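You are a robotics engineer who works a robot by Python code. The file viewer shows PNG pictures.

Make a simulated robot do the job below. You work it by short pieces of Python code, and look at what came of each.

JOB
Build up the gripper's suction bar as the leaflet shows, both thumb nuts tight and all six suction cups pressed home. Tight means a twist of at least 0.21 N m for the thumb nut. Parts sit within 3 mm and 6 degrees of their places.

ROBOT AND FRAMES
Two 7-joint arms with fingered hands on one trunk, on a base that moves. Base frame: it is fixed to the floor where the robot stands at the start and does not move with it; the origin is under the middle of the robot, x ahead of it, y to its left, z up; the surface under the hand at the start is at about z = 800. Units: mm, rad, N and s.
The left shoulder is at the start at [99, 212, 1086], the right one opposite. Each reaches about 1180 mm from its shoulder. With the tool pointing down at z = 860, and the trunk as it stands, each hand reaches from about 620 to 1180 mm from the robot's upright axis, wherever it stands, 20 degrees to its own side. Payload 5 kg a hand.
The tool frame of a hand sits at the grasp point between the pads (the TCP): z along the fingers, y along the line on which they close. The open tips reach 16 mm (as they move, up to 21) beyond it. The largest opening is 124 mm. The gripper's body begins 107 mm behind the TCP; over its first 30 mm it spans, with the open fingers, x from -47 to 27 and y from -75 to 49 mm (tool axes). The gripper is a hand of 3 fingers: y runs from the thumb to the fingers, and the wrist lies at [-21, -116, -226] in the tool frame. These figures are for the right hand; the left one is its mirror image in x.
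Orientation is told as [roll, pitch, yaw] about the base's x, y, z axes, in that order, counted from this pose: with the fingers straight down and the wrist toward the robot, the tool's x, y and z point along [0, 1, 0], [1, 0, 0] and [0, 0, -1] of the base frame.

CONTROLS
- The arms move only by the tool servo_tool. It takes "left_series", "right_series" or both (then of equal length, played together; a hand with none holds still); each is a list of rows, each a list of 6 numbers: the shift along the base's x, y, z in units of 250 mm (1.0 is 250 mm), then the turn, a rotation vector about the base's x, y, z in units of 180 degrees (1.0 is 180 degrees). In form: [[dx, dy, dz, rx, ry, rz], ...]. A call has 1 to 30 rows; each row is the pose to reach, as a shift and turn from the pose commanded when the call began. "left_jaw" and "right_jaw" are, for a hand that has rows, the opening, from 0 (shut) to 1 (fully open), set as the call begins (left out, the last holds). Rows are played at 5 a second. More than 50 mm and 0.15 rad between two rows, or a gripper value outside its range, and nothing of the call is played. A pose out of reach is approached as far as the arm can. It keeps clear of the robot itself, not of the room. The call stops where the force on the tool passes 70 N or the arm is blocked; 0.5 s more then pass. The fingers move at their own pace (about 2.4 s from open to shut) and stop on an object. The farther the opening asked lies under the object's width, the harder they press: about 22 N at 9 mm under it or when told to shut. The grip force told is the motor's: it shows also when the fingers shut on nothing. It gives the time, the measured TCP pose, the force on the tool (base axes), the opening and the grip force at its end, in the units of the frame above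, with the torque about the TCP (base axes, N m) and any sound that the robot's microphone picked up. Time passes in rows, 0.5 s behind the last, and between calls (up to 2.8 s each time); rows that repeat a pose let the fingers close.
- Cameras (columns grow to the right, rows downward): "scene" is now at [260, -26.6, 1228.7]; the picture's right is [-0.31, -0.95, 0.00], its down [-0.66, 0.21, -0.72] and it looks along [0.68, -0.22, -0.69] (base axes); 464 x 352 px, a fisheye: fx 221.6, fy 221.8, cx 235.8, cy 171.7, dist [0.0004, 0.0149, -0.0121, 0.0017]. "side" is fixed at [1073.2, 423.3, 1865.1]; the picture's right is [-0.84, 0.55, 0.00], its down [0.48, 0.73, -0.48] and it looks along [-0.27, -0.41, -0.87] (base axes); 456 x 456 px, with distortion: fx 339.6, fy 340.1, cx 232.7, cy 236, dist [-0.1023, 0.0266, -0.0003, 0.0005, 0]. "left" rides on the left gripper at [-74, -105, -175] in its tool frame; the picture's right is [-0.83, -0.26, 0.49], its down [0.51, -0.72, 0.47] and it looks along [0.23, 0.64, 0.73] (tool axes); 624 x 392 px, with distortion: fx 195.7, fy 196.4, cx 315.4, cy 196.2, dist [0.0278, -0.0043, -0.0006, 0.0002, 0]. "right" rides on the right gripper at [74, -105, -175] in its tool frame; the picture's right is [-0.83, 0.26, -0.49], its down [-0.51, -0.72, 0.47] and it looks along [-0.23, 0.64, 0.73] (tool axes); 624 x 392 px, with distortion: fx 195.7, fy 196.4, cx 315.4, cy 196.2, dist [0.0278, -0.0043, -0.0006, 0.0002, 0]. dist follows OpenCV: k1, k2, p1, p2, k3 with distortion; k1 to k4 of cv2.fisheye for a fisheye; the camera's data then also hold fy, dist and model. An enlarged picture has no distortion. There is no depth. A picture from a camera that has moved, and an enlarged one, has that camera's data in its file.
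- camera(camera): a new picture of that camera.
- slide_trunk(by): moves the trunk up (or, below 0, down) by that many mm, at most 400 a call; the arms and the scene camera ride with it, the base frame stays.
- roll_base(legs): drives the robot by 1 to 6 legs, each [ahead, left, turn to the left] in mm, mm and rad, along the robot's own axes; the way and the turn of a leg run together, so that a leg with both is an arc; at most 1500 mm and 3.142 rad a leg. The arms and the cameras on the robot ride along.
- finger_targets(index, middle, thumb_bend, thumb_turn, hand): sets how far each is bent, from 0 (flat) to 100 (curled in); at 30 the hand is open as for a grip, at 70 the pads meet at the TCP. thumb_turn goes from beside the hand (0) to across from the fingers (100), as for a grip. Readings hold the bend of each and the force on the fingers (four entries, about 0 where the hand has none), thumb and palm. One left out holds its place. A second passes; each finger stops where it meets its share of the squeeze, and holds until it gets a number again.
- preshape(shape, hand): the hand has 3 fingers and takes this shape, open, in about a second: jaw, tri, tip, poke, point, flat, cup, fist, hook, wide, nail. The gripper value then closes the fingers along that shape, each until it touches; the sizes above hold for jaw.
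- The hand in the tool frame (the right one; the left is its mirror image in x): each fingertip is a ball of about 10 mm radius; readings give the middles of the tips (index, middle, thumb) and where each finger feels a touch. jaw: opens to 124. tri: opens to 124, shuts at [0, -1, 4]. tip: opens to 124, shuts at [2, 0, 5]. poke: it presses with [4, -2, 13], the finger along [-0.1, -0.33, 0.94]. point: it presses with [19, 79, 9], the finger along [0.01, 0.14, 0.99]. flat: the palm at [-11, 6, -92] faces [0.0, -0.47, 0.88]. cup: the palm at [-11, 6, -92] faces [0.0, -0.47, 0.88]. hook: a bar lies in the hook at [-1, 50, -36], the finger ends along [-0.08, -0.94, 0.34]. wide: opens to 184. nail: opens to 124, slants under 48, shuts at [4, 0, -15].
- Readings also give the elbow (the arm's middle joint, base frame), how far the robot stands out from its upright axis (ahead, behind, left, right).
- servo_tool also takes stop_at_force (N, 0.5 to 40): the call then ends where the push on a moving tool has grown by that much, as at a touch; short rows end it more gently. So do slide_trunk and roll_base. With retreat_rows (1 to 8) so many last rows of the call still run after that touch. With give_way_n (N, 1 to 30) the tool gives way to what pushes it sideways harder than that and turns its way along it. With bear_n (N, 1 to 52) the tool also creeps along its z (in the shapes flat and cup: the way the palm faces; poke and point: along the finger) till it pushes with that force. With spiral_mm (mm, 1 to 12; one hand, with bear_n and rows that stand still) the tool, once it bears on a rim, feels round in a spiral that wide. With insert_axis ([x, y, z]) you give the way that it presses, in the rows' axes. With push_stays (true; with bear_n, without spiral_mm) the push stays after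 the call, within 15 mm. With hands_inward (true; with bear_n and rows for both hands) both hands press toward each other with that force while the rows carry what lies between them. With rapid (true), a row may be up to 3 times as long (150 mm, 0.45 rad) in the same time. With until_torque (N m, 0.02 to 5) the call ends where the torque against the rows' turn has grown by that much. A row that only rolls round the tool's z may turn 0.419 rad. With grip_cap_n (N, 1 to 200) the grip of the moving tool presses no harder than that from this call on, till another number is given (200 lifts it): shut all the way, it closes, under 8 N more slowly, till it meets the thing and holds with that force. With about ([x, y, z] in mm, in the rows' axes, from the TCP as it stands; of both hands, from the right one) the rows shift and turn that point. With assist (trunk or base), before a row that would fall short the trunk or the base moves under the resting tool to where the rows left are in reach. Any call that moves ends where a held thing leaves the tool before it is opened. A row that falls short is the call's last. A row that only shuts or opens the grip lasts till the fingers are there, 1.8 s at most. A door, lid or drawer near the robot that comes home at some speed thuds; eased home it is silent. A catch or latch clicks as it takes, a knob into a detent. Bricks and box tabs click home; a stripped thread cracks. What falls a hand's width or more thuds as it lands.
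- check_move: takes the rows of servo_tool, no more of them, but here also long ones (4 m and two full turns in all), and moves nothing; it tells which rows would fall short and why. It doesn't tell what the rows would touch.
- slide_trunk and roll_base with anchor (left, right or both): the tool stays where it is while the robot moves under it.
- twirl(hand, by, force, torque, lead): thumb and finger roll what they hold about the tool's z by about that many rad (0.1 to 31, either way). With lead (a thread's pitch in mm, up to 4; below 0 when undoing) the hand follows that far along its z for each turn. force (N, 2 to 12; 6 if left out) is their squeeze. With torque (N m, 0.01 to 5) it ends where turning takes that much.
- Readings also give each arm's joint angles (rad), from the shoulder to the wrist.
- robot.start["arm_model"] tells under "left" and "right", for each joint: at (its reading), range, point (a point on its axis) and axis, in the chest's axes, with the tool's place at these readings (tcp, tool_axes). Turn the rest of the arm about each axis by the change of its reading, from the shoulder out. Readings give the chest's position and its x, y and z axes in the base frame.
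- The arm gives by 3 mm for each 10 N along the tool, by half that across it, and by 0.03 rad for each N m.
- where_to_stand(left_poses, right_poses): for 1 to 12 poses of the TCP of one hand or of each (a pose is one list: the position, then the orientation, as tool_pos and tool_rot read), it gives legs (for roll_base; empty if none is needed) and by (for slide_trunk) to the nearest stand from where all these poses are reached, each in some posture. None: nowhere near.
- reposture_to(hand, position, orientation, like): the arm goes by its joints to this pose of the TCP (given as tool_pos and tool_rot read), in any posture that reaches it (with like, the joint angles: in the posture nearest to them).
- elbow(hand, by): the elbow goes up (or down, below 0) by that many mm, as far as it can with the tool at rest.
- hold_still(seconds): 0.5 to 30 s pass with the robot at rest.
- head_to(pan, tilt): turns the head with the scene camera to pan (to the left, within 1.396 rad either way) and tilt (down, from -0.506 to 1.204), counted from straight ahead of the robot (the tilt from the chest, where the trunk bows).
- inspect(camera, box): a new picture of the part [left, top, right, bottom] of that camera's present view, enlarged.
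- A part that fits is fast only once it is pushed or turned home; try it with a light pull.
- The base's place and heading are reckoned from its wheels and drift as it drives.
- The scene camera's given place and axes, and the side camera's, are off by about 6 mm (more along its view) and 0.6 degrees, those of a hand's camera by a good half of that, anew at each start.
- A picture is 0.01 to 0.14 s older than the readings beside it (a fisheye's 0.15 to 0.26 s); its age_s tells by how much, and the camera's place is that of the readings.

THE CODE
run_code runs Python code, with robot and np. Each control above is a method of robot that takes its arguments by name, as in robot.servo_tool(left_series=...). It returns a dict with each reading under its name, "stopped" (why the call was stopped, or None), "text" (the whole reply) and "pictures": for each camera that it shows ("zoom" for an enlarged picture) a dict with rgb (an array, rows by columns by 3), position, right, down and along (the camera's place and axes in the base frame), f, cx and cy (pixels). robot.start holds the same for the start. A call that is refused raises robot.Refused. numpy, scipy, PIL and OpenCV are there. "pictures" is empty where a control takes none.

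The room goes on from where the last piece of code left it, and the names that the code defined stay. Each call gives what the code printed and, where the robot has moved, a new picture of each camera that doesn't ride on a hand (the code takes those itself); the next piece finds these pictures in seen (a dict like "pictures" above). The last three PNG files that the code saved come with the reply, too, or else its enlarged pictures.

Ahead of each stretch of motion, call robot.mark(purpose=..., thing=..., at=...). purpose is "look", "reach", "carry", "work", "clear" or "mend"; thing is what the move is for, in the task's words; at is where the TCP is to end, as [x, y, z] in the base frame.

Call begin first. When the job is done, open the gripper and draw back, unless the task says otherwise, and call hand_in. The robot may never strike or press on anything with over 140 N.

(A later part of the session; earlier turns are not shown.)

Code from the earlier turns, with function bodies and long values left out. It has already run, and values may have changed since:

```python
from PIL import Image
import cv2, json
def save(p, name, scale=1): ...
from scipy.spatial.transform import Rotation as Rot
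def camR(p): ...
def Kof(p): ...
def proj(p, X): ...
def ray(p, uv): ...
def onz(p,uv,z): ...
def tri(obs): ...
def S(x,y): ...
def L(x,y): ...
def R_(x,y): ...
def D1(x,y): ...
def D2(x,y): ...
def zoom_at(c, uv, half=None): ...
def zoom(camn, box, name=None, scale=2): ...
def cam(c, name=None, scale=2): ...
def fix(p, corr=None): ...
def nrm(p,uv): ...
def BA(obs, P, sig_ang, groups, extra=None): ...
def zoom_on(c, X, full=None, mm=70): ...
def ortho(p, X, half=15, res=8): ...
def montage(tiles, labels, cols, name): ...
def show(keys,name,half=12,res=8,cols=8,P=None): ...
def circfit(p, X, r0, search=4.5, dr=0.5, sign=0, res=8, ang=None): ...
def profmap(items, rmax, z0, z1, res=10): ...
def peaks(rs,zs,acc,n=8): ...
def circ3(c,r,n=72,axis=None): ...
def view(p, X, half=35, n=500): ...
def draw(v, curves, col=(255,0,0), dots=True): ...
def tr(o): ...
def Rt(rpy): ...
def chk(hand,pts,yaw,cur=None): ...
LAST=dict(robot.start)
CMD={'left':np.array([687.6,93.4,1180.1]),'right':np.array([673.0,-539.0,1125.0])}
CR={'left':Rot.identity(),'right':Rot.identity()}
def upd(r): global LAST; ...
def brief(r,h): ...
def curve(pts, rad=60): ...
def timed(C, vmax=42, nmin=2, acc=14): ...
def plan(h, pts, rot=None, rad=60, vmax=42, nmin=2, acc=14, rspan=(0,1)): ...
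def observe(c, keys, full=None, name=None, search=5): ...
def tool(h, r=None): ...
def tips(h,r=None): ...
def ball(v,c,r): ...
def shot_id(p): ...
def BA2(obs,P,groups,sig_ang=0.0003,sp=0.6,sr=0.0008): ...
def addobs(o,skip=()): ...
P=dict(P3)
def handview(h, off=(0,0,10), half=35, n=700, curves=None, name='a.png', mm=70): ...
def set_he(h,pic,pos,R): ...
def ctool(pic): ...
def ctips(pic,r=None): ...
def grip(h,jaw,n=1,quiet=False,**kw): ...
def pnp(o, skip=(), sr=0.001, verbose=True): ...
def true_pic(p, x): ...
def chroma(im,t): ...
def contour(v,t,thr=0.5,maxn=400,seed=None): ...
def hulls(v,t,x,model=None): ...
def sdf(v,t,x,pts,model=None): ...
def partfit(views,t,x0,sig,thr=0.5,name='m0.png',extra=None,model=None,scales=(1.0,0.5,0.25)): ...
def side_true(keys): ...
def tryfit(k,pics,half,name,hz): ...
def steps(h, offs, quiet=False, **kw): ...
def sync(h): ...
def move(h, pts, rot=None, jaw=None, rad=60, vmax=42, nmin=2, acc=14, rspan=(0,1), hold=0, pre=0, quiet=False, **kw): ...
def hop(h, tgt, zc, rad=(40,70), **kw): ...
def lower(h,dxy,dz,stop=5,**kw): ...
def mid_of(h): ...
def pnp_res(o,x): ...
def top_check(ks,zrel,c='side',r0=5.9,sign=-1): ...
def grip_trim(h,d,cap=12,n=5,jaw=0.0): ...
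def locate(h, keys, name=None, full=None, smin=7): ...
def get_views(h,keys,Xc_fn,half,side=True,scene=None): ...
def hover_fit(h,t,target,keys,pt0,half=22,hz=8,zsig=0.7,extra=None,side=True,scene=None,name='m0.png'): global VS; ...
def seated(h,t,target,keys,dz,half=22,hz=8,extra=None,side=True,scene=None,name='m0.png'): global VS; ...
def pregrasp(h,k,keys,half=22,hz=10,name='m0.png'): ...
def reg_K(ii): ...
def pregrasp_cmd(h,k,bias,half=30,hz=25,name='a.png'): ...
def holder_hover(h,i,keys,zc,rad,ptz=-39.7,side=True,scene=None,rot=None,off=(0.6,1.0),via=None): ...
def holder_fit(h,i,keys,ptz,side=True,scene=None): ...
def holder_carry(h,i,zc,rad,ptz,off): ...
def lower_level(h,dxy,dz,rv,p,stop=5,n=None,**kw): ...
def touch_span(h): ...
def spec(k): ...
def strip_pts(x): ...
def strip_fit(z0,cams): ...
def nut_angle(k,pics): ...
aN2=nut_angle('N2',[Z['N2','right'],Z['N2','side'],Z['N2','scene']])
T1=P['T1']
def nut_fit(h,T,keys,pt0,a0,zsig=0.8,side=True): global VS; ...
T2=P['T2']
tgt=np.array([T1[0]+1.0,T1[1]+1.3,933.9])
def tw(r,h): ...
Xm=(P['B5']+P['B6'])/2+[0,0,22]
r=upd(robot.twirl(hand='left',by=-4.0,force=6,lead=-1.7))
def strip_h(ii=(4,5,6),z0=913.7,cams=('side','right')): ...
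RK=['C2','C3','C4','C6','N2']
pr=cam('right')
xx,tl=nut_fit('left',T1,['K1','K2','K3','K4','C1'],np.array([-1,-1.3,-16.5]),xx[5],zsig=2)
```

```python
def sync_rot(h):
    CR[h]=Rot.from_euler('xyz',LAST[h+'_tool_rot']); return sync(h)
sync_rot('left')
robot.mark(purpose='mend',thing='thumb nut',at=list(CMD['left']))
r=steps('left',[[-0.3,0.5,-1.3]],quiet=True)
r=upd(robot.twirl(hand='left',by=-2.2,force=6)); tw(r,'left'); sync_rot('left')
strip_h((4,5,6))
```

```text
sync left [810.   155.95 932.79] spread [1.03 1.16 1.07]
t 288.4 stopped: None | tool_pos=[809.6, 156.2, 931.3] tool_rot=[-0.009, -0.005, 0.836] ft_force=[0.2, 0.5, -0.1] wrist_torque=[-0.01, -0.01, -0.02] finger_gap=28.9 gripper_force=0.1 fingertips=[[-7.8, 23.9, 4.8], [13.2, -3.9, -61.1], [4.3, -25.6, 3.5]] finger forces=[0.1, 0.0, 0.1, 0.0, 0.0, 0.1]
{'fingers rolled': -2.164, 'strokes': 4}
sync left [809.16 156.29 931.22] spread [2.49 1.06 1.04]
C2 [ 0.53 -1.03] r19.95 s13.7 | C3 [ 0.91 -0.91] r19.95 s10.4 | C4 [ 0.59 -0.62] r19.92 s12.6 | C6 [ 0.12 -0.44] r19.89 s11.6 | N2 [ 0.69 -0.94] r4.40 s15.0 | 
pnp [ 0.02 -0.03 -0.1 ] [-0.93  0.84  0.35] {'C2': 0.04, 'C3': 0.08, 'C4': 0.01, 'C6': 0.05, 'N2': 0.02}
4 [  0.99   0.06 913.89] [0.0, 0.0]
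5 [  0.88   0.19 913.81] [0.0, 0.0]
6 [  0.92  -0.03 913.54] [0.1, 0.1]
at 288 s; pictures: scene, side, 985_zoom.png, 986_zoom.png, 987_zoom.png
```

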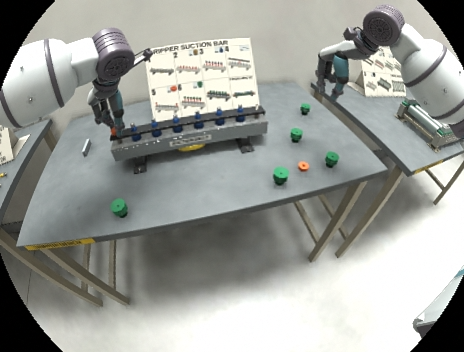

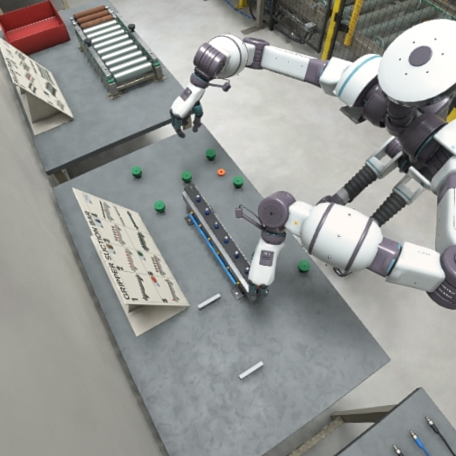

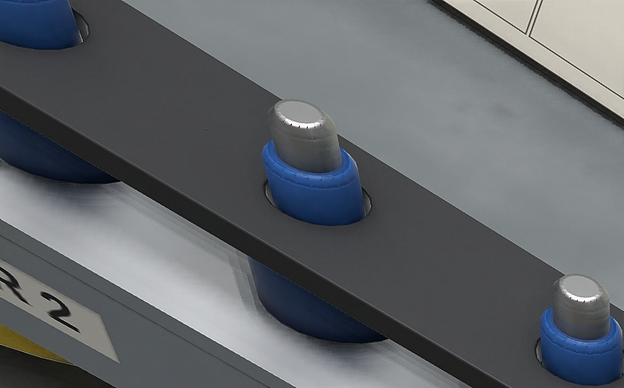

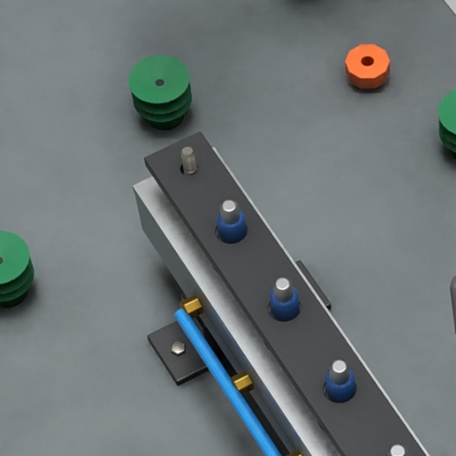

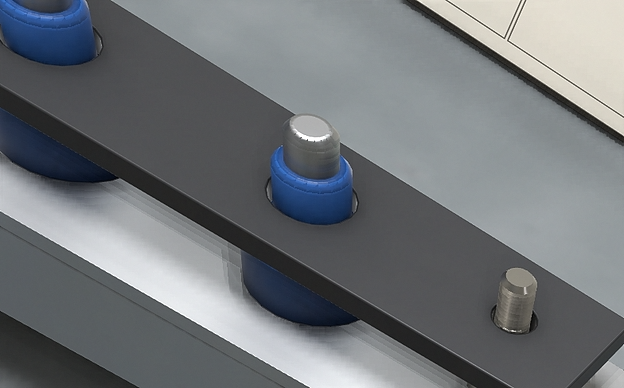

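```python
yaw=np.radians((np.degrees(aN2)+36)%36-18); Rz=Rot.from_euler('z',yaw); print(np.degrees(yaw))
tgt=np.r_[P['N2'][:2]-Rz.apply([-1.0,1.2,0])[:2]-[1.0,-0.3],817.6]
robot.mark(purpose='reach',thing='thumb nut',at=list(tgt))
r=move('right',[[tgt[0],tgt[1],930],tgt],rad=70,rot=yaw,rspan=(0,0.7),jaw=0.34,acc=8)
pt=pregrasp('right','N2',['C2','C4','C1','C6'],half=26,hz=12,name='a.png')
```

```text
-14.711810225565925
rows 11 dt 2.7 t 291.1 stopped: None | tool_pos=[623.6, -341.4, 816.8] tool_rot=[0.0, -0.001, -0.253] ft_force=[-0.6, 0.1, 0.1] wrist_torque=[0.02, -0.03, -0.02] finger_gap=41.1 gripper_force=0.0 fingertips=[[1.5, 30.0, 5.6], [-12.8, -4.0, -57.3], [-0.4, -31.6, 3.4]] finger forces=[0.0, 0.1, 0.0, 0.1, 0.1, 0.0]
C2 [ 1.06 -0.91] r20.07 s12.7 | C4 [ 1.34 -0.84] r19.86 s7.8 | C6 [ 0.75 -0.62] r19.74 s9.5 | 
pnp [ 0.03 -0.03 -0.04] [-1.16  0.84 -0.05] {'C2': 0.03, 'C4': 0.09, 'C6': 0.06}
true-CMD [-0.06 -0.44 -0.78] part-map [ 0.05 -0.26  0.  ] part-tool [  0.45   1.3  -17.85]
at 291 s; pictures: scene, side, a.png
```

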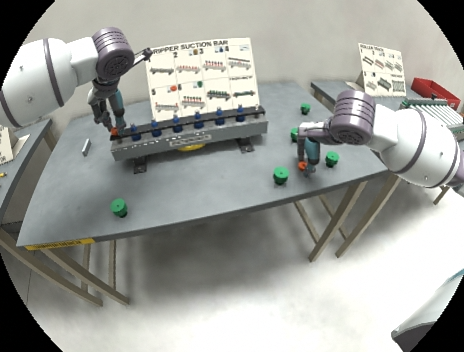

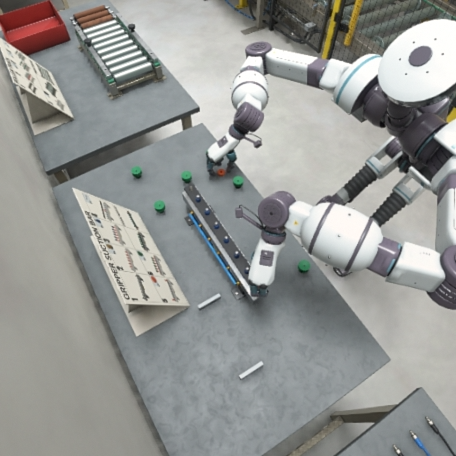

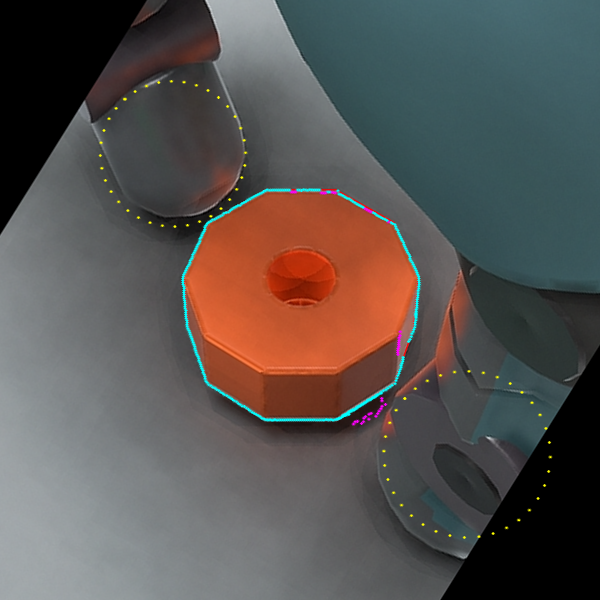

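```python
r=grip_trim('right',[1.1,-0.2,-0.9],cap=10,n=7)
assert r['right_gripper_force']>7 and 20<r['right_finger_gap']<30
m=mid_of('right')+[0.8,0.4]; print(m)
tgt=np.r_[T2[:2]-m-[0.8,0.6],T2[2]+6+17.3+1]
robot.mark(purpose='carry',thing='thumb nut',at=list(tgt-[0,0,16]))
r=hop('right',tgt,972,rad=(80,18),rot=0.0,rspan=(0.1,0.8),acc=9,vmax=38,hold=1); print(r['right_touch'])
reg_K([3,4,5,6])
xx,tl=nut_fit('right',T2,['K3','K4','K5','K6','C2','C6','C4'],np.r_[m,-17.2],np.radians(18))
```

```text
t 292.9 stopped: None | tool_pos=[625.9, -341.2, 816.0] tool_rot=[0.0, -0.001, -0.253] ft_force=[-1.2, -0.2, -0.6] wrist_torque=[0.02, 0.01, 0.05] finger_gap=25.9 gripper_force=10.1 fingertips=[[2.1, 20.0, 5.4], [-13.3, -4.8, -66.3], [-0.6, -22.7, 2.9]] finger forces=[8.3, 0.0, 0.0, 0.0, 8.3, 0.1]
   mean [0.13, 0.13, 0.0] touch [[0.8, 13.5, 5.3], None, [1.5, -14.5, 2.9]] cmd [ 625.39 -341.74  816.7 ]
[-0.55  1.15]
rows 14 dt 3.0 t 295.9 stopped: None | tool_pos=[795.5, -258.5, 954.9] tool_rot=[-0.002, 0.002, -0.006] ft_force=[0.0, -0.4, 0.1] wrist_torque=[-0.05, -0.01, -0.01] finger_gap=26.0 gripper_force=9.8 fingertips=[[2.1, 20.0, 5.4], [-13.0, -3.9, -70.7], [-0.6, -22.7, 2.9]] finger forces=[8.2, 0.0, 0.0, 0.0, 8.1, 0.0]
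[[0.4, 12.7, 4.9], None, [1.1, -14.9, 2.8]]
K3 [ 0.41 -0.62] r3.74 s14.7 | K4 [ 0.31 -0.06] r3.80 s14.1 | K5 [ 0.06 -0.38] r3.77 s12.9 | K6 [-0.06 -0.53] r3.80 s11.7 | 
K3 [ 0.19 -0.34] r3.83 s13.0 | K4 [ 0.28 -0.75] r3.77 s15.1 | K5 [ 0.47 -1.34] r3.71 s17.6 | K6 [ 0.5  -1.38] r3.68 s17.6 | C6 [ 0.94 -1.06] r19.98 s4.7 | C4 [ 0.72 -1.72] r19.98 s12.8 | 
pnp [-0.05  0.04 -0.12] [ 0.13  1.68 -0.79] {'K3': 0.1, 'K4': 0.06, 'K5': 0.23, 'K6': 0.03, 'C4': 0.07}
true-CMD [ 0.59  0.57 -0.95] part-target [-0.95  0.13  7.27] tilt,angle [ 0.97  1.93 17.05] part-tool [ -1.29   1.31 -16.08]
at 296 s; pictures: scene, side, m0.png
```

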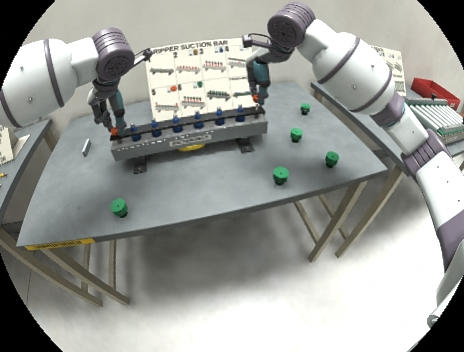

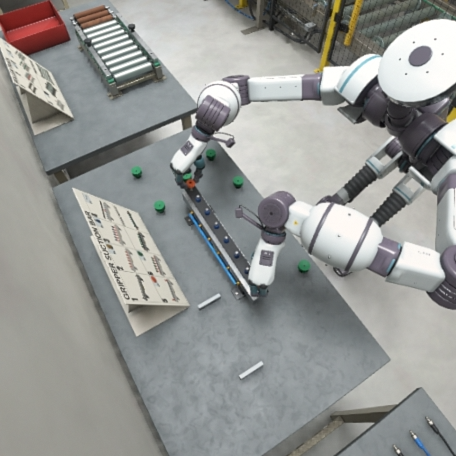

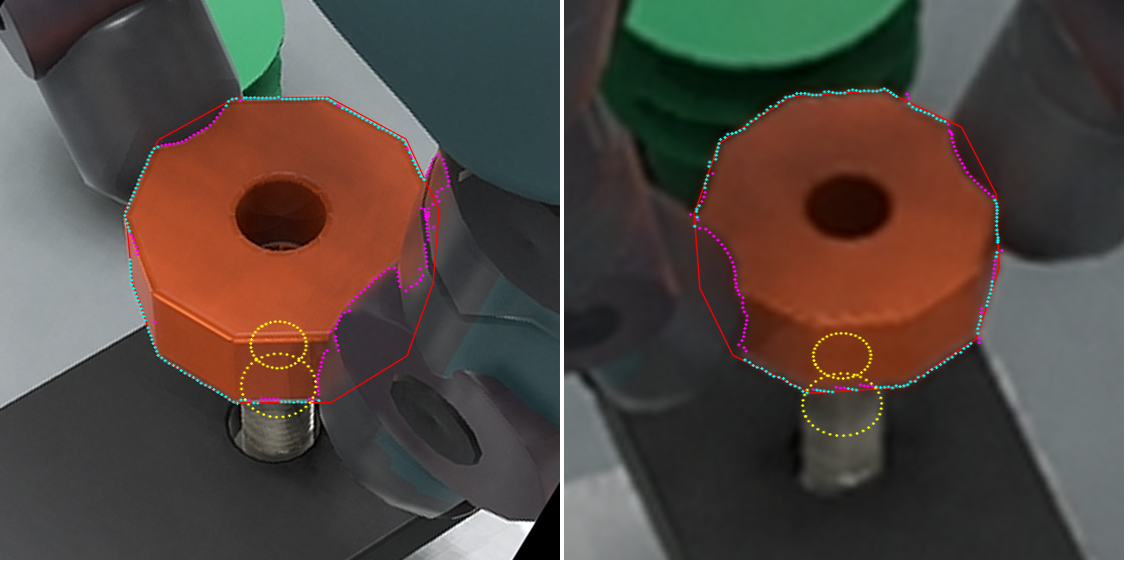

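```python
d=np.array([0.65,0.0,0])
r=steps('right',[d+[0,0,-a] for a in (2.5,5.5,8,10.5,13,15,16.3,17.3,18.1,18.8,19.5)],stop_at_force=2.5)
if r['stopped']: sync('right')
xx,tl=nut_fit('right',T2,['K3','K4','K5','K6','C4'],xx[:3]-tl,xx[5])
```

```text
t 298.4 stopped: stopped in row 10 (right hand): the force on the tool changed by as much as was asked; the commanded pose now lies on the row's line, as far along as the tool got | tool_pos=[796.8, -258.8, 936.2] tool_rot=[-0.002, 0.002, 0.005] ft_force=[-0.3, 0.3, -1.8] wrist_torque=[0.01, 0.0, -0.03] finger_gap=25.9 gripper_force=10.1 fingertips=[[2.1, 20.0, 5.4], [-13.0, -3.9, -70.7], [-0.6, -22.7, 2.9]] finger forces=[8.0, 0.1, 0.0, 0.1, 8.4, 0.1]
   mean None touch [[1.8, 12.9, 5.2], None, [1.1, -15.5, 3.0]] cmd [ 797.23 -259.8   934.63]
sync right [ 796.87 -259.17  937.2 ] spread [0.97 1.37 1.17]
K3 [ 1.06 -0.5 ] r3.92 s12.4 | K4 [ 1.   -0.88] r3.77 s14.4 | K5 [ 1.   -1.34] r3.71 s16.6 | K6 [ 0.91 -1.28] r3.71 s17.2 | C4 [ 0.44 -1.56] r19.98 s13.1 | 
pnp [-0.04 -0.01  0.03] [-0.54  1.37 -0.7 ] {'K3': 0.07, 'K4': 0.01, 'K5': 0.2, 'K6': 0.11, 'C4': 0.05}
true-CMD [ 1.21 -0.02 -1.62] part-target [ -0.61   0.27 -10.36] tilt,angle [ 0.54  3.23 18.07] part-tool [ -1.86   1.4  -16.12]
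at 299 s; pictures: scene, side, m0.png
```

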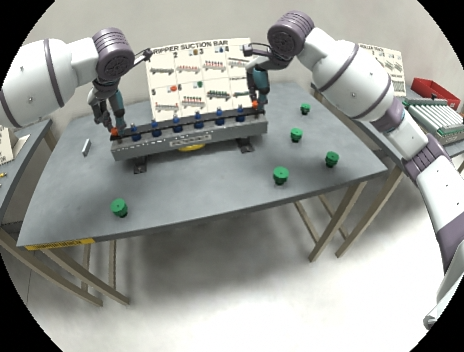

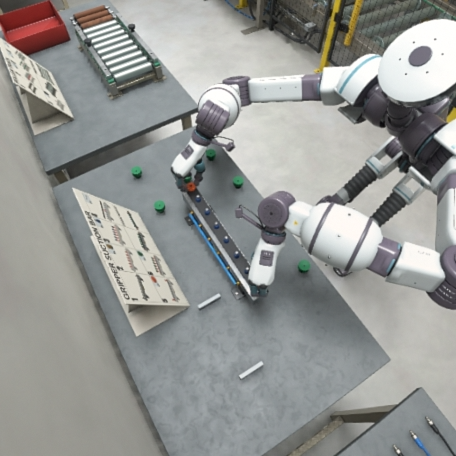

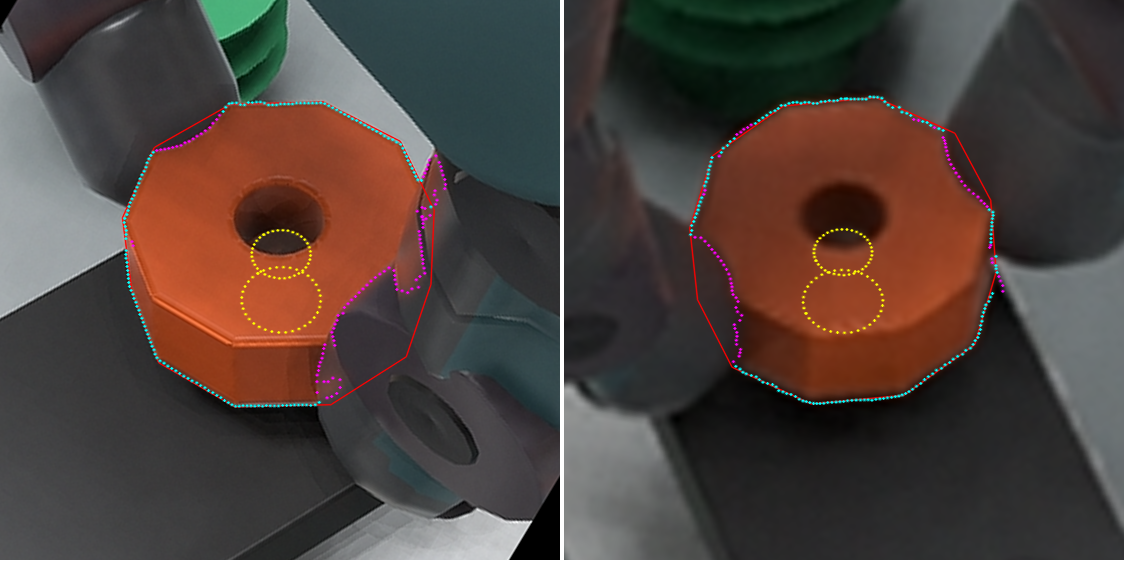

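```python
robot.mark(purpose='work',thing='thumb nut',at=list(CMD['right']-[0,0,5]))
r=upd(robot.twirl(hand='right',by=20.0,force=6,torque=0.28,lead=1.55)); tw(r,'right'); sync_rot('right')
xx,tl=nut_fit('right',T2,['K3','K4','K5','K6','C4'],np.array([-1.5,1.3,-16.5]),xx[5],zsig=2)
```

```text
t 370.1 stopped: the twist at the wrist rose to the torque asked for | tool_pos=[796.6, -260.0, 932.2] tool_rot=[0.001, -0.004, -0.785] ft_force=[-0.4, -0.6, 0.4] wrist_torque=[0.02, 0.0, 0.04] finger_gap=39.7 gripper_force=0.0 fingertips=[[1.5, 29.0, 4.8], [-12.8, -5.5, -57.1], [0.4, -30.3, 2.5]] finger forces=[0.1, 0.1, 0.0, 0.0, 0.0, 0.0]
{'fingers rolled': 19.652, 'strokes': 28}
sync right [ 797.45 -259.4   932.52] spread [1.73 1.41 1.06]
K4 [-1.59 -2.5 ] r3.50 s20.5 | K5 [-1.41 -2.53] r3.47 s21.5 | K6 [-1.38 -2.  ] r3.50 s17.6 | C4 [-4.5   5.81] r19.98 s0.9 | 
pnp [-0.   -0.01 -0.04] [1.36 2.41 0.66] {'K4': 0.12, 'K5': 0.2, 'K6': 0.09}
true-CMD [ 1.09  0.61 -1.08] part-target [  0.05  -0.02 -16.02] tilt,angle [ 0.32 -0.25 11.73] part-tool [ -1.66   0.73 -17.64]
at 370 s; pictures: scene, side, m0.png
```

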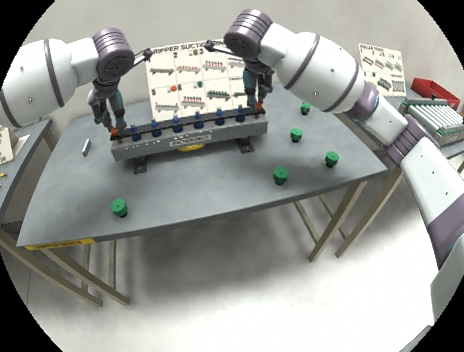

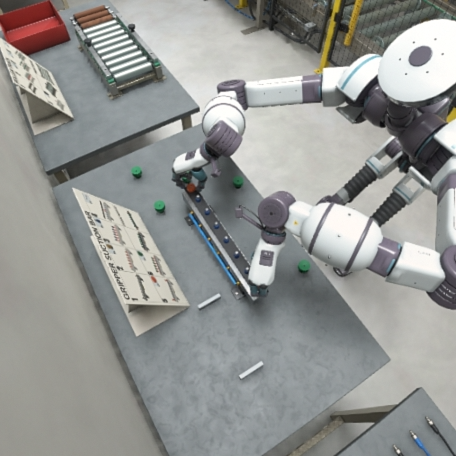

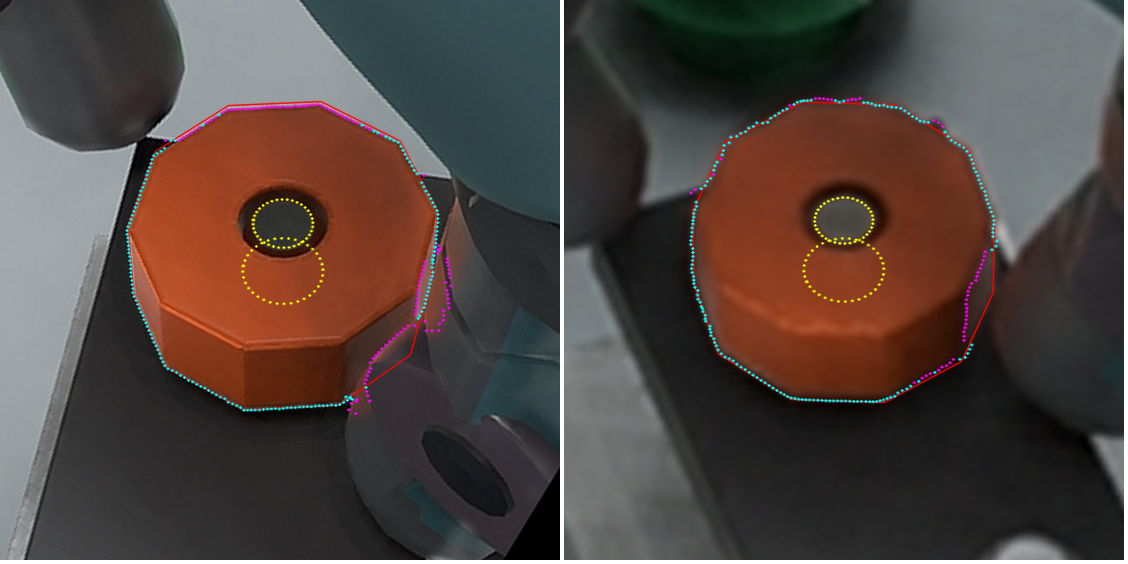

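```python
robot.mark(purpose='work',thing='thumb nut',at=list(CMD['left']))
r=upd(robot.twirl(hand='left',by=4.0,force=6,torque=0.28)); tw(r,'left'); sync_rot('left')
xx,tl=nut_fit('left',T1,['K1','K2','K3','K4','C1'],np.array([-1,-1.3,-17]),0.3,zsig=2)
```

```text
t 430.8 stopped: the twist at the wrist rose to the torque asked for | tool_pos=[808.7, 157.4, 932.5] tool_rot=[-0.009, -0.011, 0.857] ft_force=[0.4, 0.5, 0.4] wrist_torque=[0.02, -0.03, -0.04] finger_gap=46.6 gripper_force=0.1 fingertips=[[-1.0, 33.8, 4.7], [13.4, -4.4, -56.6], [0.2, -35.6, 3.6]] finger forces=[0.0, 0.0, 0.0, 0.0, 0.0, 0.0]
{'fingers rolled': 1.798, 'strokes': 3}
sync left [808.53 156.96 931.52] spread [1.08 1.01 1.26]
K1 [-0.53  0.  ] r3.62 s18.2 | K2 [-0.66  0.38] r3.47 s22.1 | K3 [-0.56  0.25] r3.50 s21.3 | 
pnp [ 0.01 -0.    0.01] [ 0.56 -0.27  0.31] {'K1': 0.1, 'K2': 0.18, 'K3': 0.07}
true-CMD [0.66 0.82 0.83] part-target [ -0.42  -2.26 -12.74] tilt,angle [-5.28  2.07  3.39] part-tool [ -0.53  -3.26 -15.27]
at 431 s; pictures: scene, side, m0.png
```

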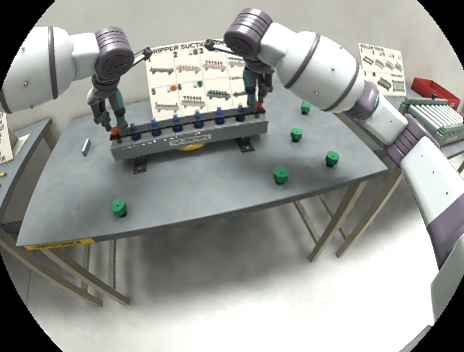

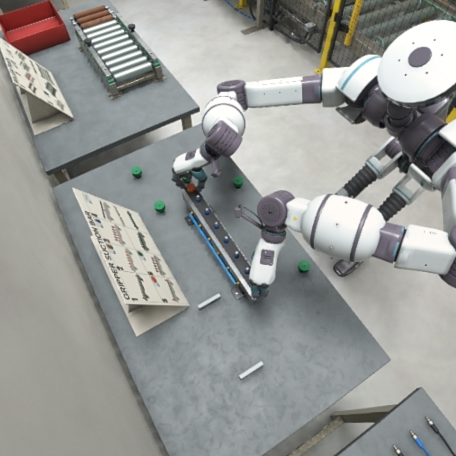

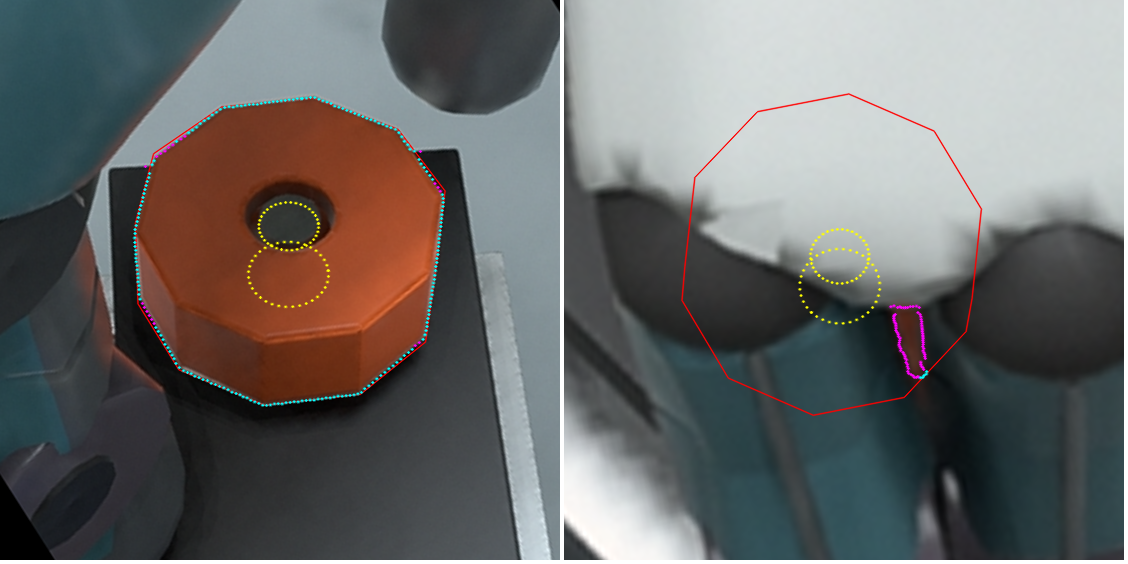

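```python
def nut_state(h,T,keys):
    full=cam(h); o,x=locate(h,keys,full=full)
    X=T+[0,0,0.8]; z=true_pic(zoom_on(h,X-[0,0,5],full,mm=60),x); f=circfit(z,X,4.4,sign=1,search=3,dr=.2)
    q=fix(z); d=ray(q,f['uv']); t=((T[:2]-q['position'][:2])@d[:2])/(d[:2]@d[:2]); Y=q['position']+t*d
    im=ortho(z,np.r_[T[:2],Y[2]],18,12)
    g=cv2.GaussianBlur(im.astype(np.float32),(0,0),1.5); n=g.shape[0]; gx=cv2.Sobel(g,cv2.CV_32F,1,0); gy=cv2.Sobel(g,cv2.CV_32F,0,1)
    best=[]
    for a in np.arange(0,36,0.25):
        sc=0
        for k in range(10):
            b=np.radians(a+18+36*k); nn=np.array([np.cos(b),np.sin(b)]); tt=np.array([-nn[1],nn[0]])
            vals=[]
            for rr in (13.9,14.1,14.3):
                p=nn*rr+np.outer(np.linspace(-3.8,3.8,15),tt); u=((n-1)/2-p[:,1]*12).astype(np.float32)[None]; v=((n-1)/2-p[:,0]*12).astype(np.float32)[None]
                vals.append(np.sqrt(np.linalg.norm(cv2.remap(gx,u,v,1)*nn[1]+cv2.remap(gy,u,v,1)*nn[0],axis=-1)).mean())
            sc+=max(vals)
        best.append(sc)
    a=np.arange(0,36,0.25)[np.argmax(best)]
    print(h,'nut top z',Y[2].round(2),'off axis',(Y-T)[:2],'angle',a,'tool',ctool(z)[0]-np.r_[T[:2],0]); return im
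reg_K([1,2,3,4,5,6])
ia=nut_state('left',T1,['K1','K2','K3']); ib=nut_state('right',T2,['K4','K5','K6'])
montage([ia,ib],['left','right'],2,'m0.png')
zs=zoom('scene',[105,95,275,165],'b.png',3)
```

```text
K1 [ 0.97 -0.28] r3.68 s16.0 | K2 [0.31 0.03] r3.74 s14.6 | K3 [ 0.41 -0.66] r3.74 s14.5 | K4 [ 0.31 -0.09] r3.80 s14.1 | K5 [ 0.12 -0.38] r3.77 s12.9 | K6 [-0.03 -0.56] r3.80 s10.9 | 
K1 [-0.53  0.53] r3.62 s18.1 | K2 [-0.56  0.41] r3.47 s21.8 | K3 [-0.56  0.25] r3.50 s21.2 | 
pnp [-0. -0.  0.] [ 0.57 -0.35 -0.38] {'K1': 0.01, 'K2': 0.02, 'K3': 0.01}
left nut top z 930.81 off axis [ 0.17 -0.02] angle 2.5 tool [  0.14   0.89 931.64]
K4 [-1.62 -2.53] r3.47 s20.8 | K5 [-1.47 -2.62] r3.47 s21.2 | K6 [-1.44 -2.12] r3.50 s17.3 | 
pnp [-0.   -0.01 -0.03] [1.43 2.48 0.53] {'K4': 0.11, 'K5': 0.21, 'K6': 0.1}
right nut top z 930.16 off axis [0.02 0.  ] angle 12.25 tool [  1.84  -0.79 931.34]
at 431 s; pictures: m0.png, b.png
```

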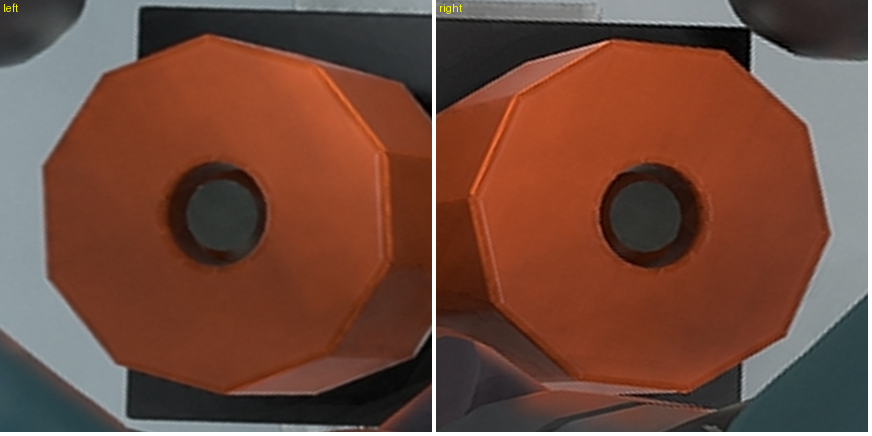

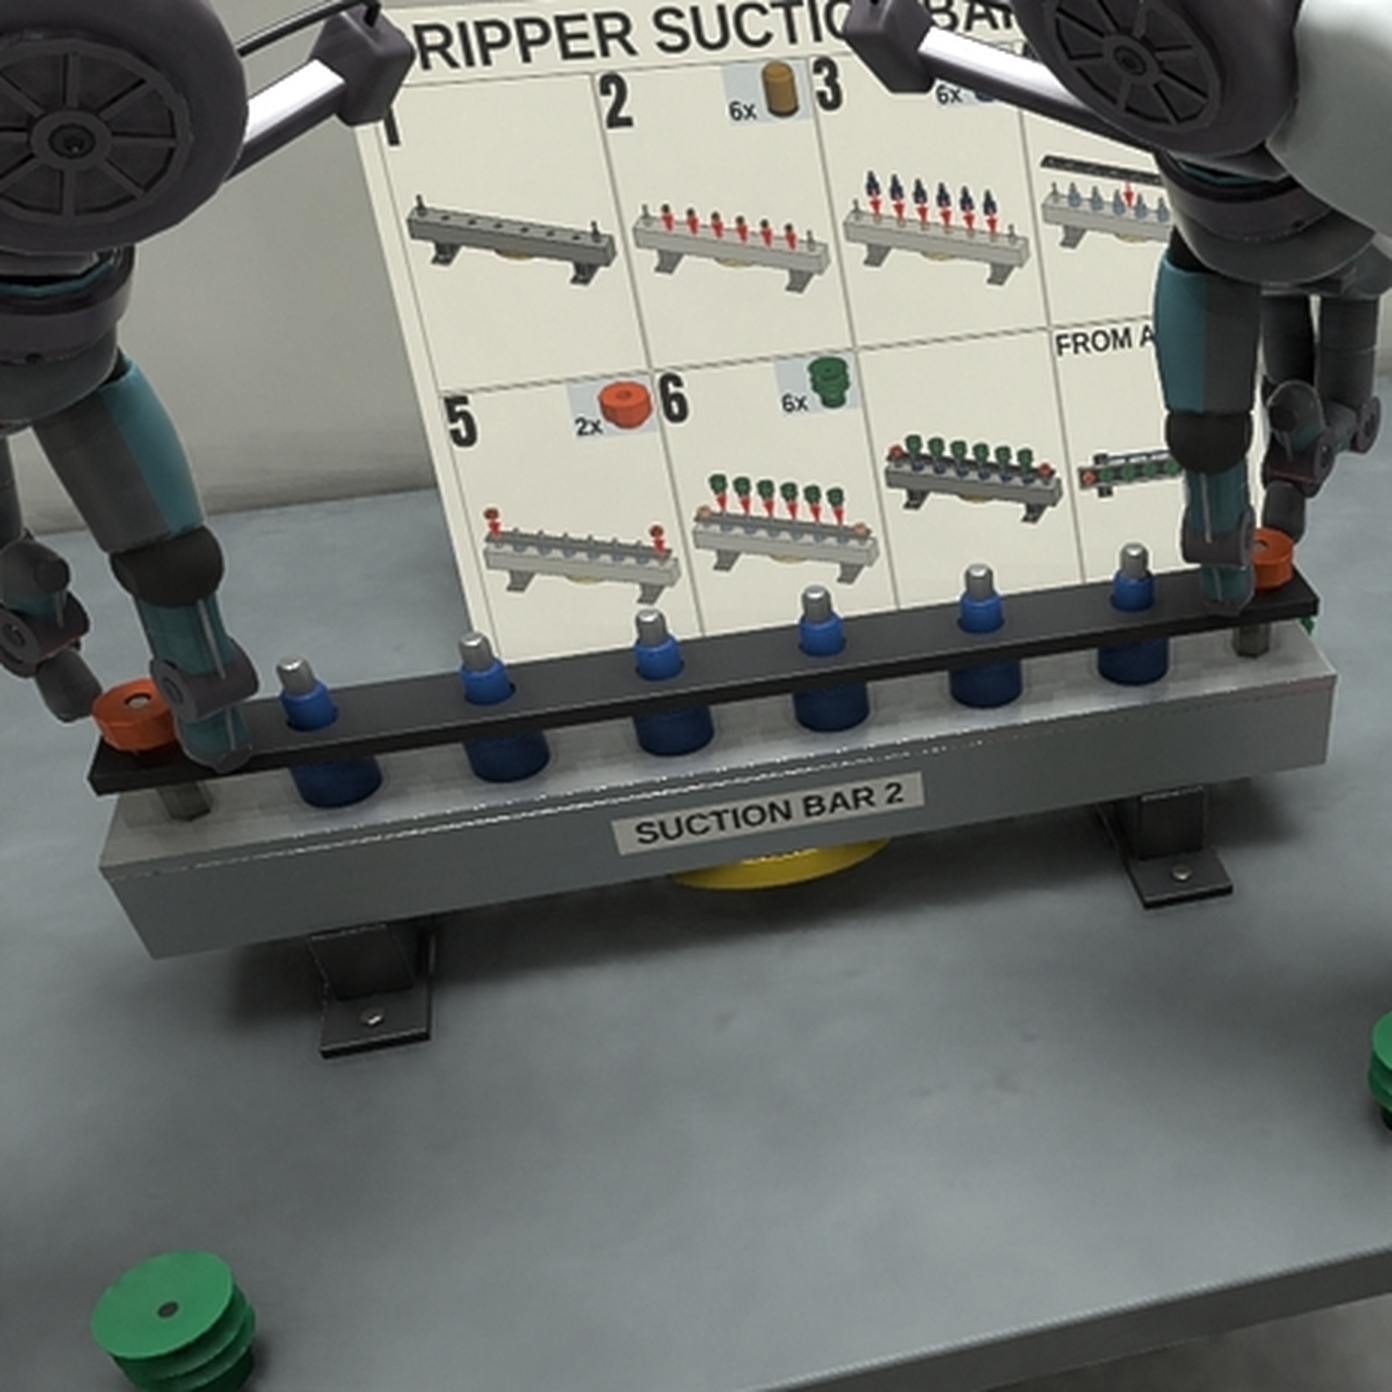

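```python
def twist_check(h,about,tq=0.27,n=14,step=0.02):
    r=grip(h,0.0,grip_cap_n=22); print(r[h+'_touch'])
    rows=[[0,0,0,0,0,-step*(i+1)/np.pi] for i in range(n)]
    r=upd(robot.servo_tool(**{h+'_series':rows},until_torque=tq,about=list(about))); brief(r,h); print(r.get(h+'_touch'))
    return r
robot.mark(purpose='work',thing='thumb nut',at=list(CMD['left']))
r=twist_check('left',[-0.14,-0.89,0])
ia=nut_state('left',T1,['K1','K2','K3']); montage([ia],['left'],1,'m0.png')
```

```text
t 432.5 stopped: None | tool_pos=[808.9, 157.5, 932.0] tool_rot=[-0.008, -0.006, 0.851] ft_force=[0.3, 0.3, 0.1] wrist_torque=[0.0, -0.02, -0.07] finger_gap=23.1 gripper_force=21.8 fingertips=[[-2.0, 19.3, 4.4], [12.6, -4.8, -64.4], [1.2, -23.2, 2.8]] finger forces=[20.0, 0.0, 0.0, 0.0, 19.7, 0.1]
[[-0.2, 13.3, 5.1], None, [-1.0, -14.8, 2.7]]
t 436.7 stopped: None | tool_pos=[808.8, 157.8, 929.9] tool_rot=[-0.007, -0.003, 0.583] ft_force=[-2.3, -0.6, -0.5] wrist_torque=[0.01, -0.03, 0.21] finger_gap=23.1 gripper_force=21.9 fingertips=[[-2.0, 19.3, 4.4], [12.7, -1.9, -72.0], [-3.3, -22.4, 3.4]] finger forces=[18.9, 0.0, 0.0, 0.0, 20.5, 0.1]
[[-2.3, 14.1, 5.2], None, [-2.3, -14.2, 3.1]]
K1 [0.59 1.28] r3.65 s17.8 | K2 [0.53 1.22] r3.62 s19.0 | K3 [0.44 1.25] r3.65 s18.6 | 
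pnp [-0.01  0.    0.02] [-0.5  -1.22 -0.05] {'K1': 0.05, 'K2': 0.02, 'K3': 0.06}
left nut top z 931.02 off axis [ 0.23 -0.09] angle 2.0 tool [  0.16   1.08 931.13]
at 437 s; pictures: scene, side, m0.png
```

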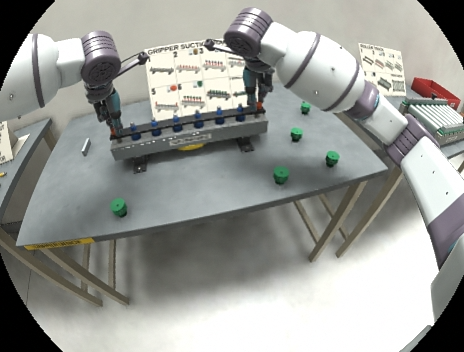

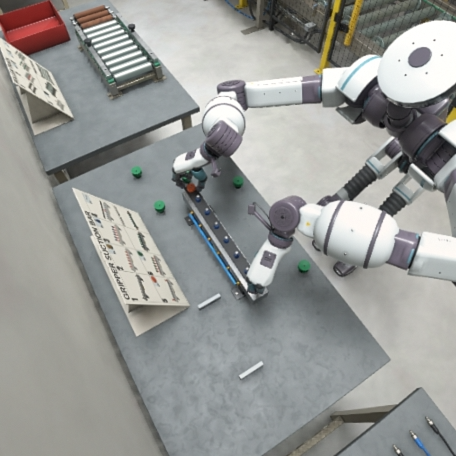

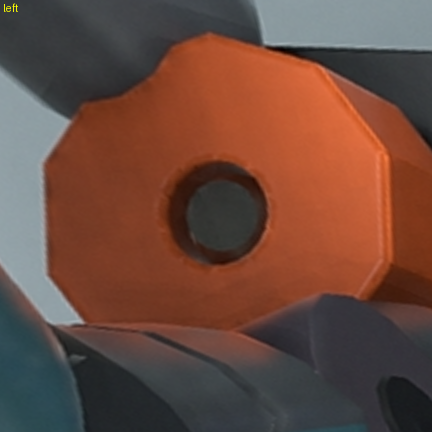

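```python
rows=[[0,0,0,0,0,-0.02*(i+1)/np.pi] for i in range(7)]
r=upd(robot.servo_tool(left_series=rows,until_torque=0.08,about=[-0.16,-1.0,0])); brief(r,'left'); print(r.get('left_touch'))
ia=nut_state('left',T1,['K1','K2','K3']); montage([ia],['left'],1,'m0.png')
print([robot.camera(camera='left').get('left_wrist_torque') for _ in range(3)])
```

```text
t 437.9 stopped: stopped in row 4 (left hand): the torque grew by the amount asked; the commanded pose is now the measured one | tool_pos=[808.9, 157.5, 930.0] tool_rot=[-0.003, -0.013, 0.541] ft_force=[-0.9, 1.1, -0.5] wrist_torque=[0.05, -0.03, 0.26] finger_gap=22.2 gripper_force=21.8 fingertips=[[-4.0, 20.1, 4.7], [12.7, -1.9, -72.0], [-2.1, -21.7, 2.4]] finger forces=[20.3, 0.1, 0.1, 0.0, 20.1, 0.1]
[[-4.3, 13.2, 5.0], None, [-2.0, -13.5, 2.2]]
K1 [-1.03  1.31] r3.65 s17.4 | K2 [-0.91  1.38] r3.59 s19.0 | K3 [-0.84  1.66] r3.65 s18.5 | 
pnp [-0.   -0.   -0.02] [ 0.77 -1.44  0.47] {'K1': 0.09, 'K2': 0.07, 'K3': 0.07}
left nut top z 930.95 off axis [-0.04  0.02] angle 0.5 tool [ -0.09   0.86 931.41]
[None, None, None]
at 438 s; pictures: scene, side, m0.png
```

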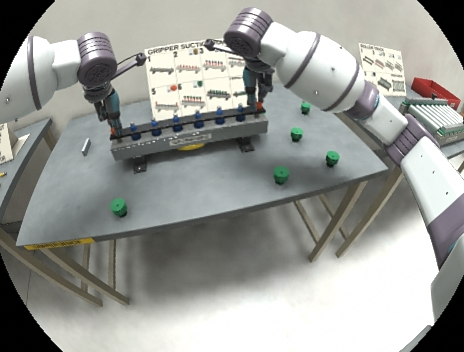

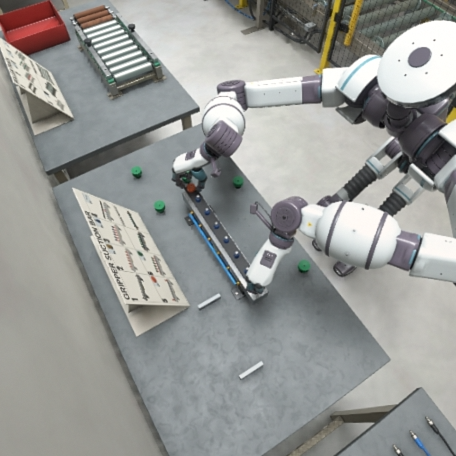

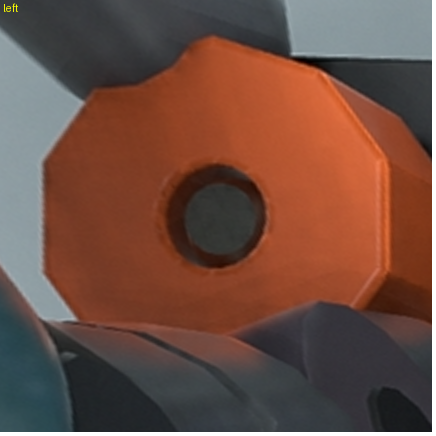

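```python
robot.mark(purpose='work',thing='thumb nut',at=list(CMD['right']))
r=upd(robot.servo_tool(left_series=[[0]*6],left_jaw=0.36,right_series=[[0]*6],right_jaw=0.0,grip_cap_n=22)); brief(r,'right'); print(r.get('right_touch'))
rows=[[0,0,0,0,0,-0.025*(i+1)/np.pi] for i in range(18)]
r=upd(robot.servo_tool(right_series=rows,until_torque=0.27,about=[-1.8,0.8,0])); brief(r,'right'); print(r.get('right_touch'))
ib=nut_state('right',T2,['K4','K5','K6']); montage([ib],['right'],1,'m0.png')
```

```text
t 439.6 stopped: None | tool_pos=[796.8, -260.1, 931.9] tool_rot=[0.001, -0.004, -0.785] ft_force=[1.2, 0.3, 0.4] wrist_torque=[0.0, 0.01, 0.04] finger_gap=25.0 gripper_force=13.9 fingertips=[[1.6, 19.2, 4.9], [-12.2, -5.2, -63.3], [0.4, -25.2, 2.2]] finger forces=[10.4, 0.0, 0.1, 0.1, 10.4, 0.1]
[[-0.1, 12.7, 5.2], None, [1.0, -16.5, 3.9]]
t 444.8 stopped: stopped in row 13 (right hand): the torque grew by the amount asked; the commanded pose is now the measured one | tool_pos=[799.4, -258.7, 931.4] tool_rot=[0.006, -0.004, -1.065] ft_force=[4.9, 2.8, -1.0] wrist_torque=[0.02, -0.04, 0.26] finger_gap=23.9 gripper_force=21.8 fingertips=[[2.4, 17.8, 4.0], [-12.0, -2.7, -71.2], [2.2, -23.0, 2.8]] finger forces=[21.2, 0.0, 0.1, 0.1, 16.8, 0.1]
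[[-1.3, 11.7, 3.9], None, [0.5, -15.8, 2.7]]
K5 [-0.56 -2.94] r3.47 s22.3 | K6 [-0.53 -2.91] r3.47 s13.0 | 
pnp [ 0.01 -0.   -0.01] [0.54 2.87 0.03] {'K5': 0.03, 'K6': 0.01}
right nut top z 930.46 off axis [-0.02  0.  ] angle 11.75 tool [  4.46   0.06 931.54]
at 445 s; pictures: scene, side, m0.png
```

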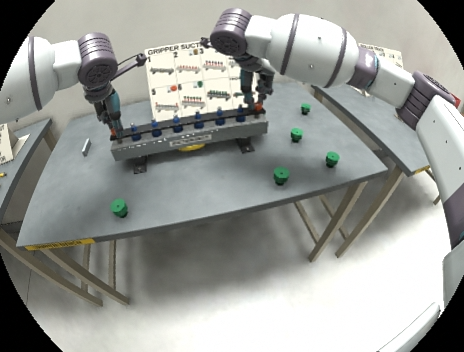

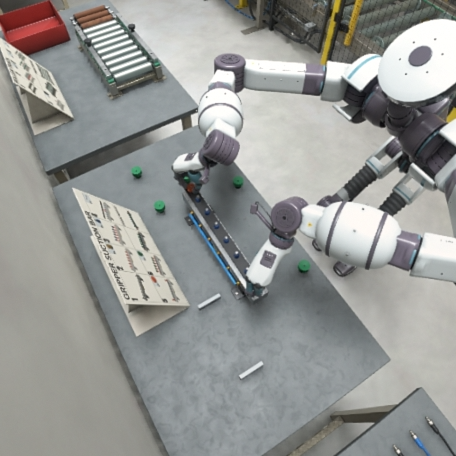

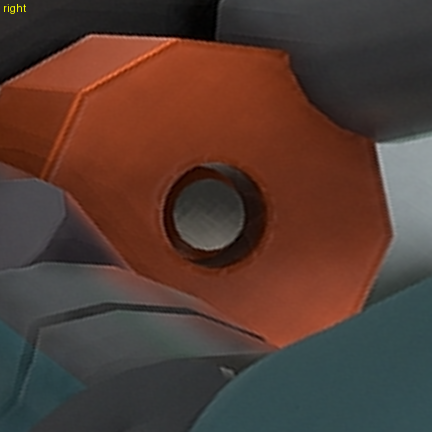

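```python
sync_rot('right'); sync_rot('left')
def move2(spec_,pre=0,**kw):
    pl_={h:plan(h,**{k:v for k,v in s.items() if k!='jaw'}) for h,s in spec_.items()}
    n=max(len(p[0]) for p in pl_.values()); a={}
    for h,s in spec_.items():
        rows,X,R1=plan(h,**{**{k:v for k,v in s.items() if k!='jaw'},'nmin':n}); pl_[h]=(rows,X,R1)
        a[h+'_series']=np.r_[np.zeros((pre,6)),rows].tolist()
        if s.get('jaw') is not None: a[h+'_jaw']=s['jaw']
    print(robot.check_move(**{k:v for k,v in a.items() if k.endswith('series')})['text'].split('\n')[0])
    r=upd(robot.servo_tool(**a,**kw))
    for h in spec_: CMD[h]=pl_[h][1][-1].copy(); CR[h]=pl_[h][2]; brief(r,h)
    return r
cl,cr=CMD['left'].copy(),CMD['right'].copy()
robot.mark(purpose='clear',thing='thumb nut',at=[660,-265,950])
r=move2({'left':dict(pts=[[cl[0],cl[1],985],[670,166,950]],rot=0.0,rad=35,rspan=(0.22,1),acc=9),
         'right':dict(pts=[[cr[0],cr[1],985],[660,-265,950]],rot=0.0,rad=35,rspan=(0.22,1),acc=9,jaw=0.36)},pre=1)
robot.mark(purpose='reach',thing='suction cup',at=list(np.r_[P['C1'][:2],825]))
r=upd(robot.preshape(shape='tri',hand='left')); brief(r,'left')
print(LAST['right_joint angles'],LAST['right_elbow'],LAST['left_joint angles'],LAST['left_elbow'])
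```

```text
sync right [ 798.59 -258.57  932.89] spread [1.28 1.26 0.7 ]
sync left [808.1  157.52 931.56] spread [1.48 1.41 0.92]
every row is in reach
t 450.2 stopped: None | tool_pos=[670.2, 164.9, 949.8] tool_rot=[0.005, 0.0, -0.002] ft_force=[0.0, -0.2, -0.2] wrist_torque=[-0.02, 0.01, 0.01] finger_gap=44.4 gripper_force=0.2 fingertips=[[-1.3, 33.2, 5.2], [12.6, -4.6, -57.0], [-0.6, -32.6, 3.4]] finger forces=[0.0, 0.0, 0.0, 0.0, 0.0, 0.0]
t 450.2 stopped: None | tool_pos=[661.8, -264.2, 949.7] tool_rot=[0.002, 0.004, -0.011] ft_force=[0.4, 0.7, -0.5] wrist_torque=[0.01, -0.02, 0.01] finger_gap=48.1 gripper_force=0.0 fingertips=[[0.7, 32.4, 5.3], [-12.7, -5.3, -57.0], [1.2, -34.3, 2.9]] finger forces=[0.0, 0.1, 0.1, 0.0, 0.1, 0.0]
t 451.1 stopped: None | tool_pos=[670.5, 165.0, 949.7] tool_rot=[0.005, 0.001, -0.002] ft_force=[-0.7, 0.6, 0.4] wrist_torque=[-0.02, 0.0, 0.0] finger_gap=117.2 gripper_force=0.1 fingertips=[[-12.6, 69.3, 4.8], [12.1, 69.4, 5.1], [0.2, -70.9, 3.3]] finger forces=[0.1, 0.0, 0.0, 0.1, 0.0, 0.0]
[2.398, 1.216, -1.583, 2.253, 1.175, -1.347, 1.094] [295.5, -646.0, 1129.9] [2.639, 0.976, -1.862, 2.244, 1.18, -1.293, 1.339] [369.3, 588.9, 1207.6]
at 451 s; pictures: scene, side
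```

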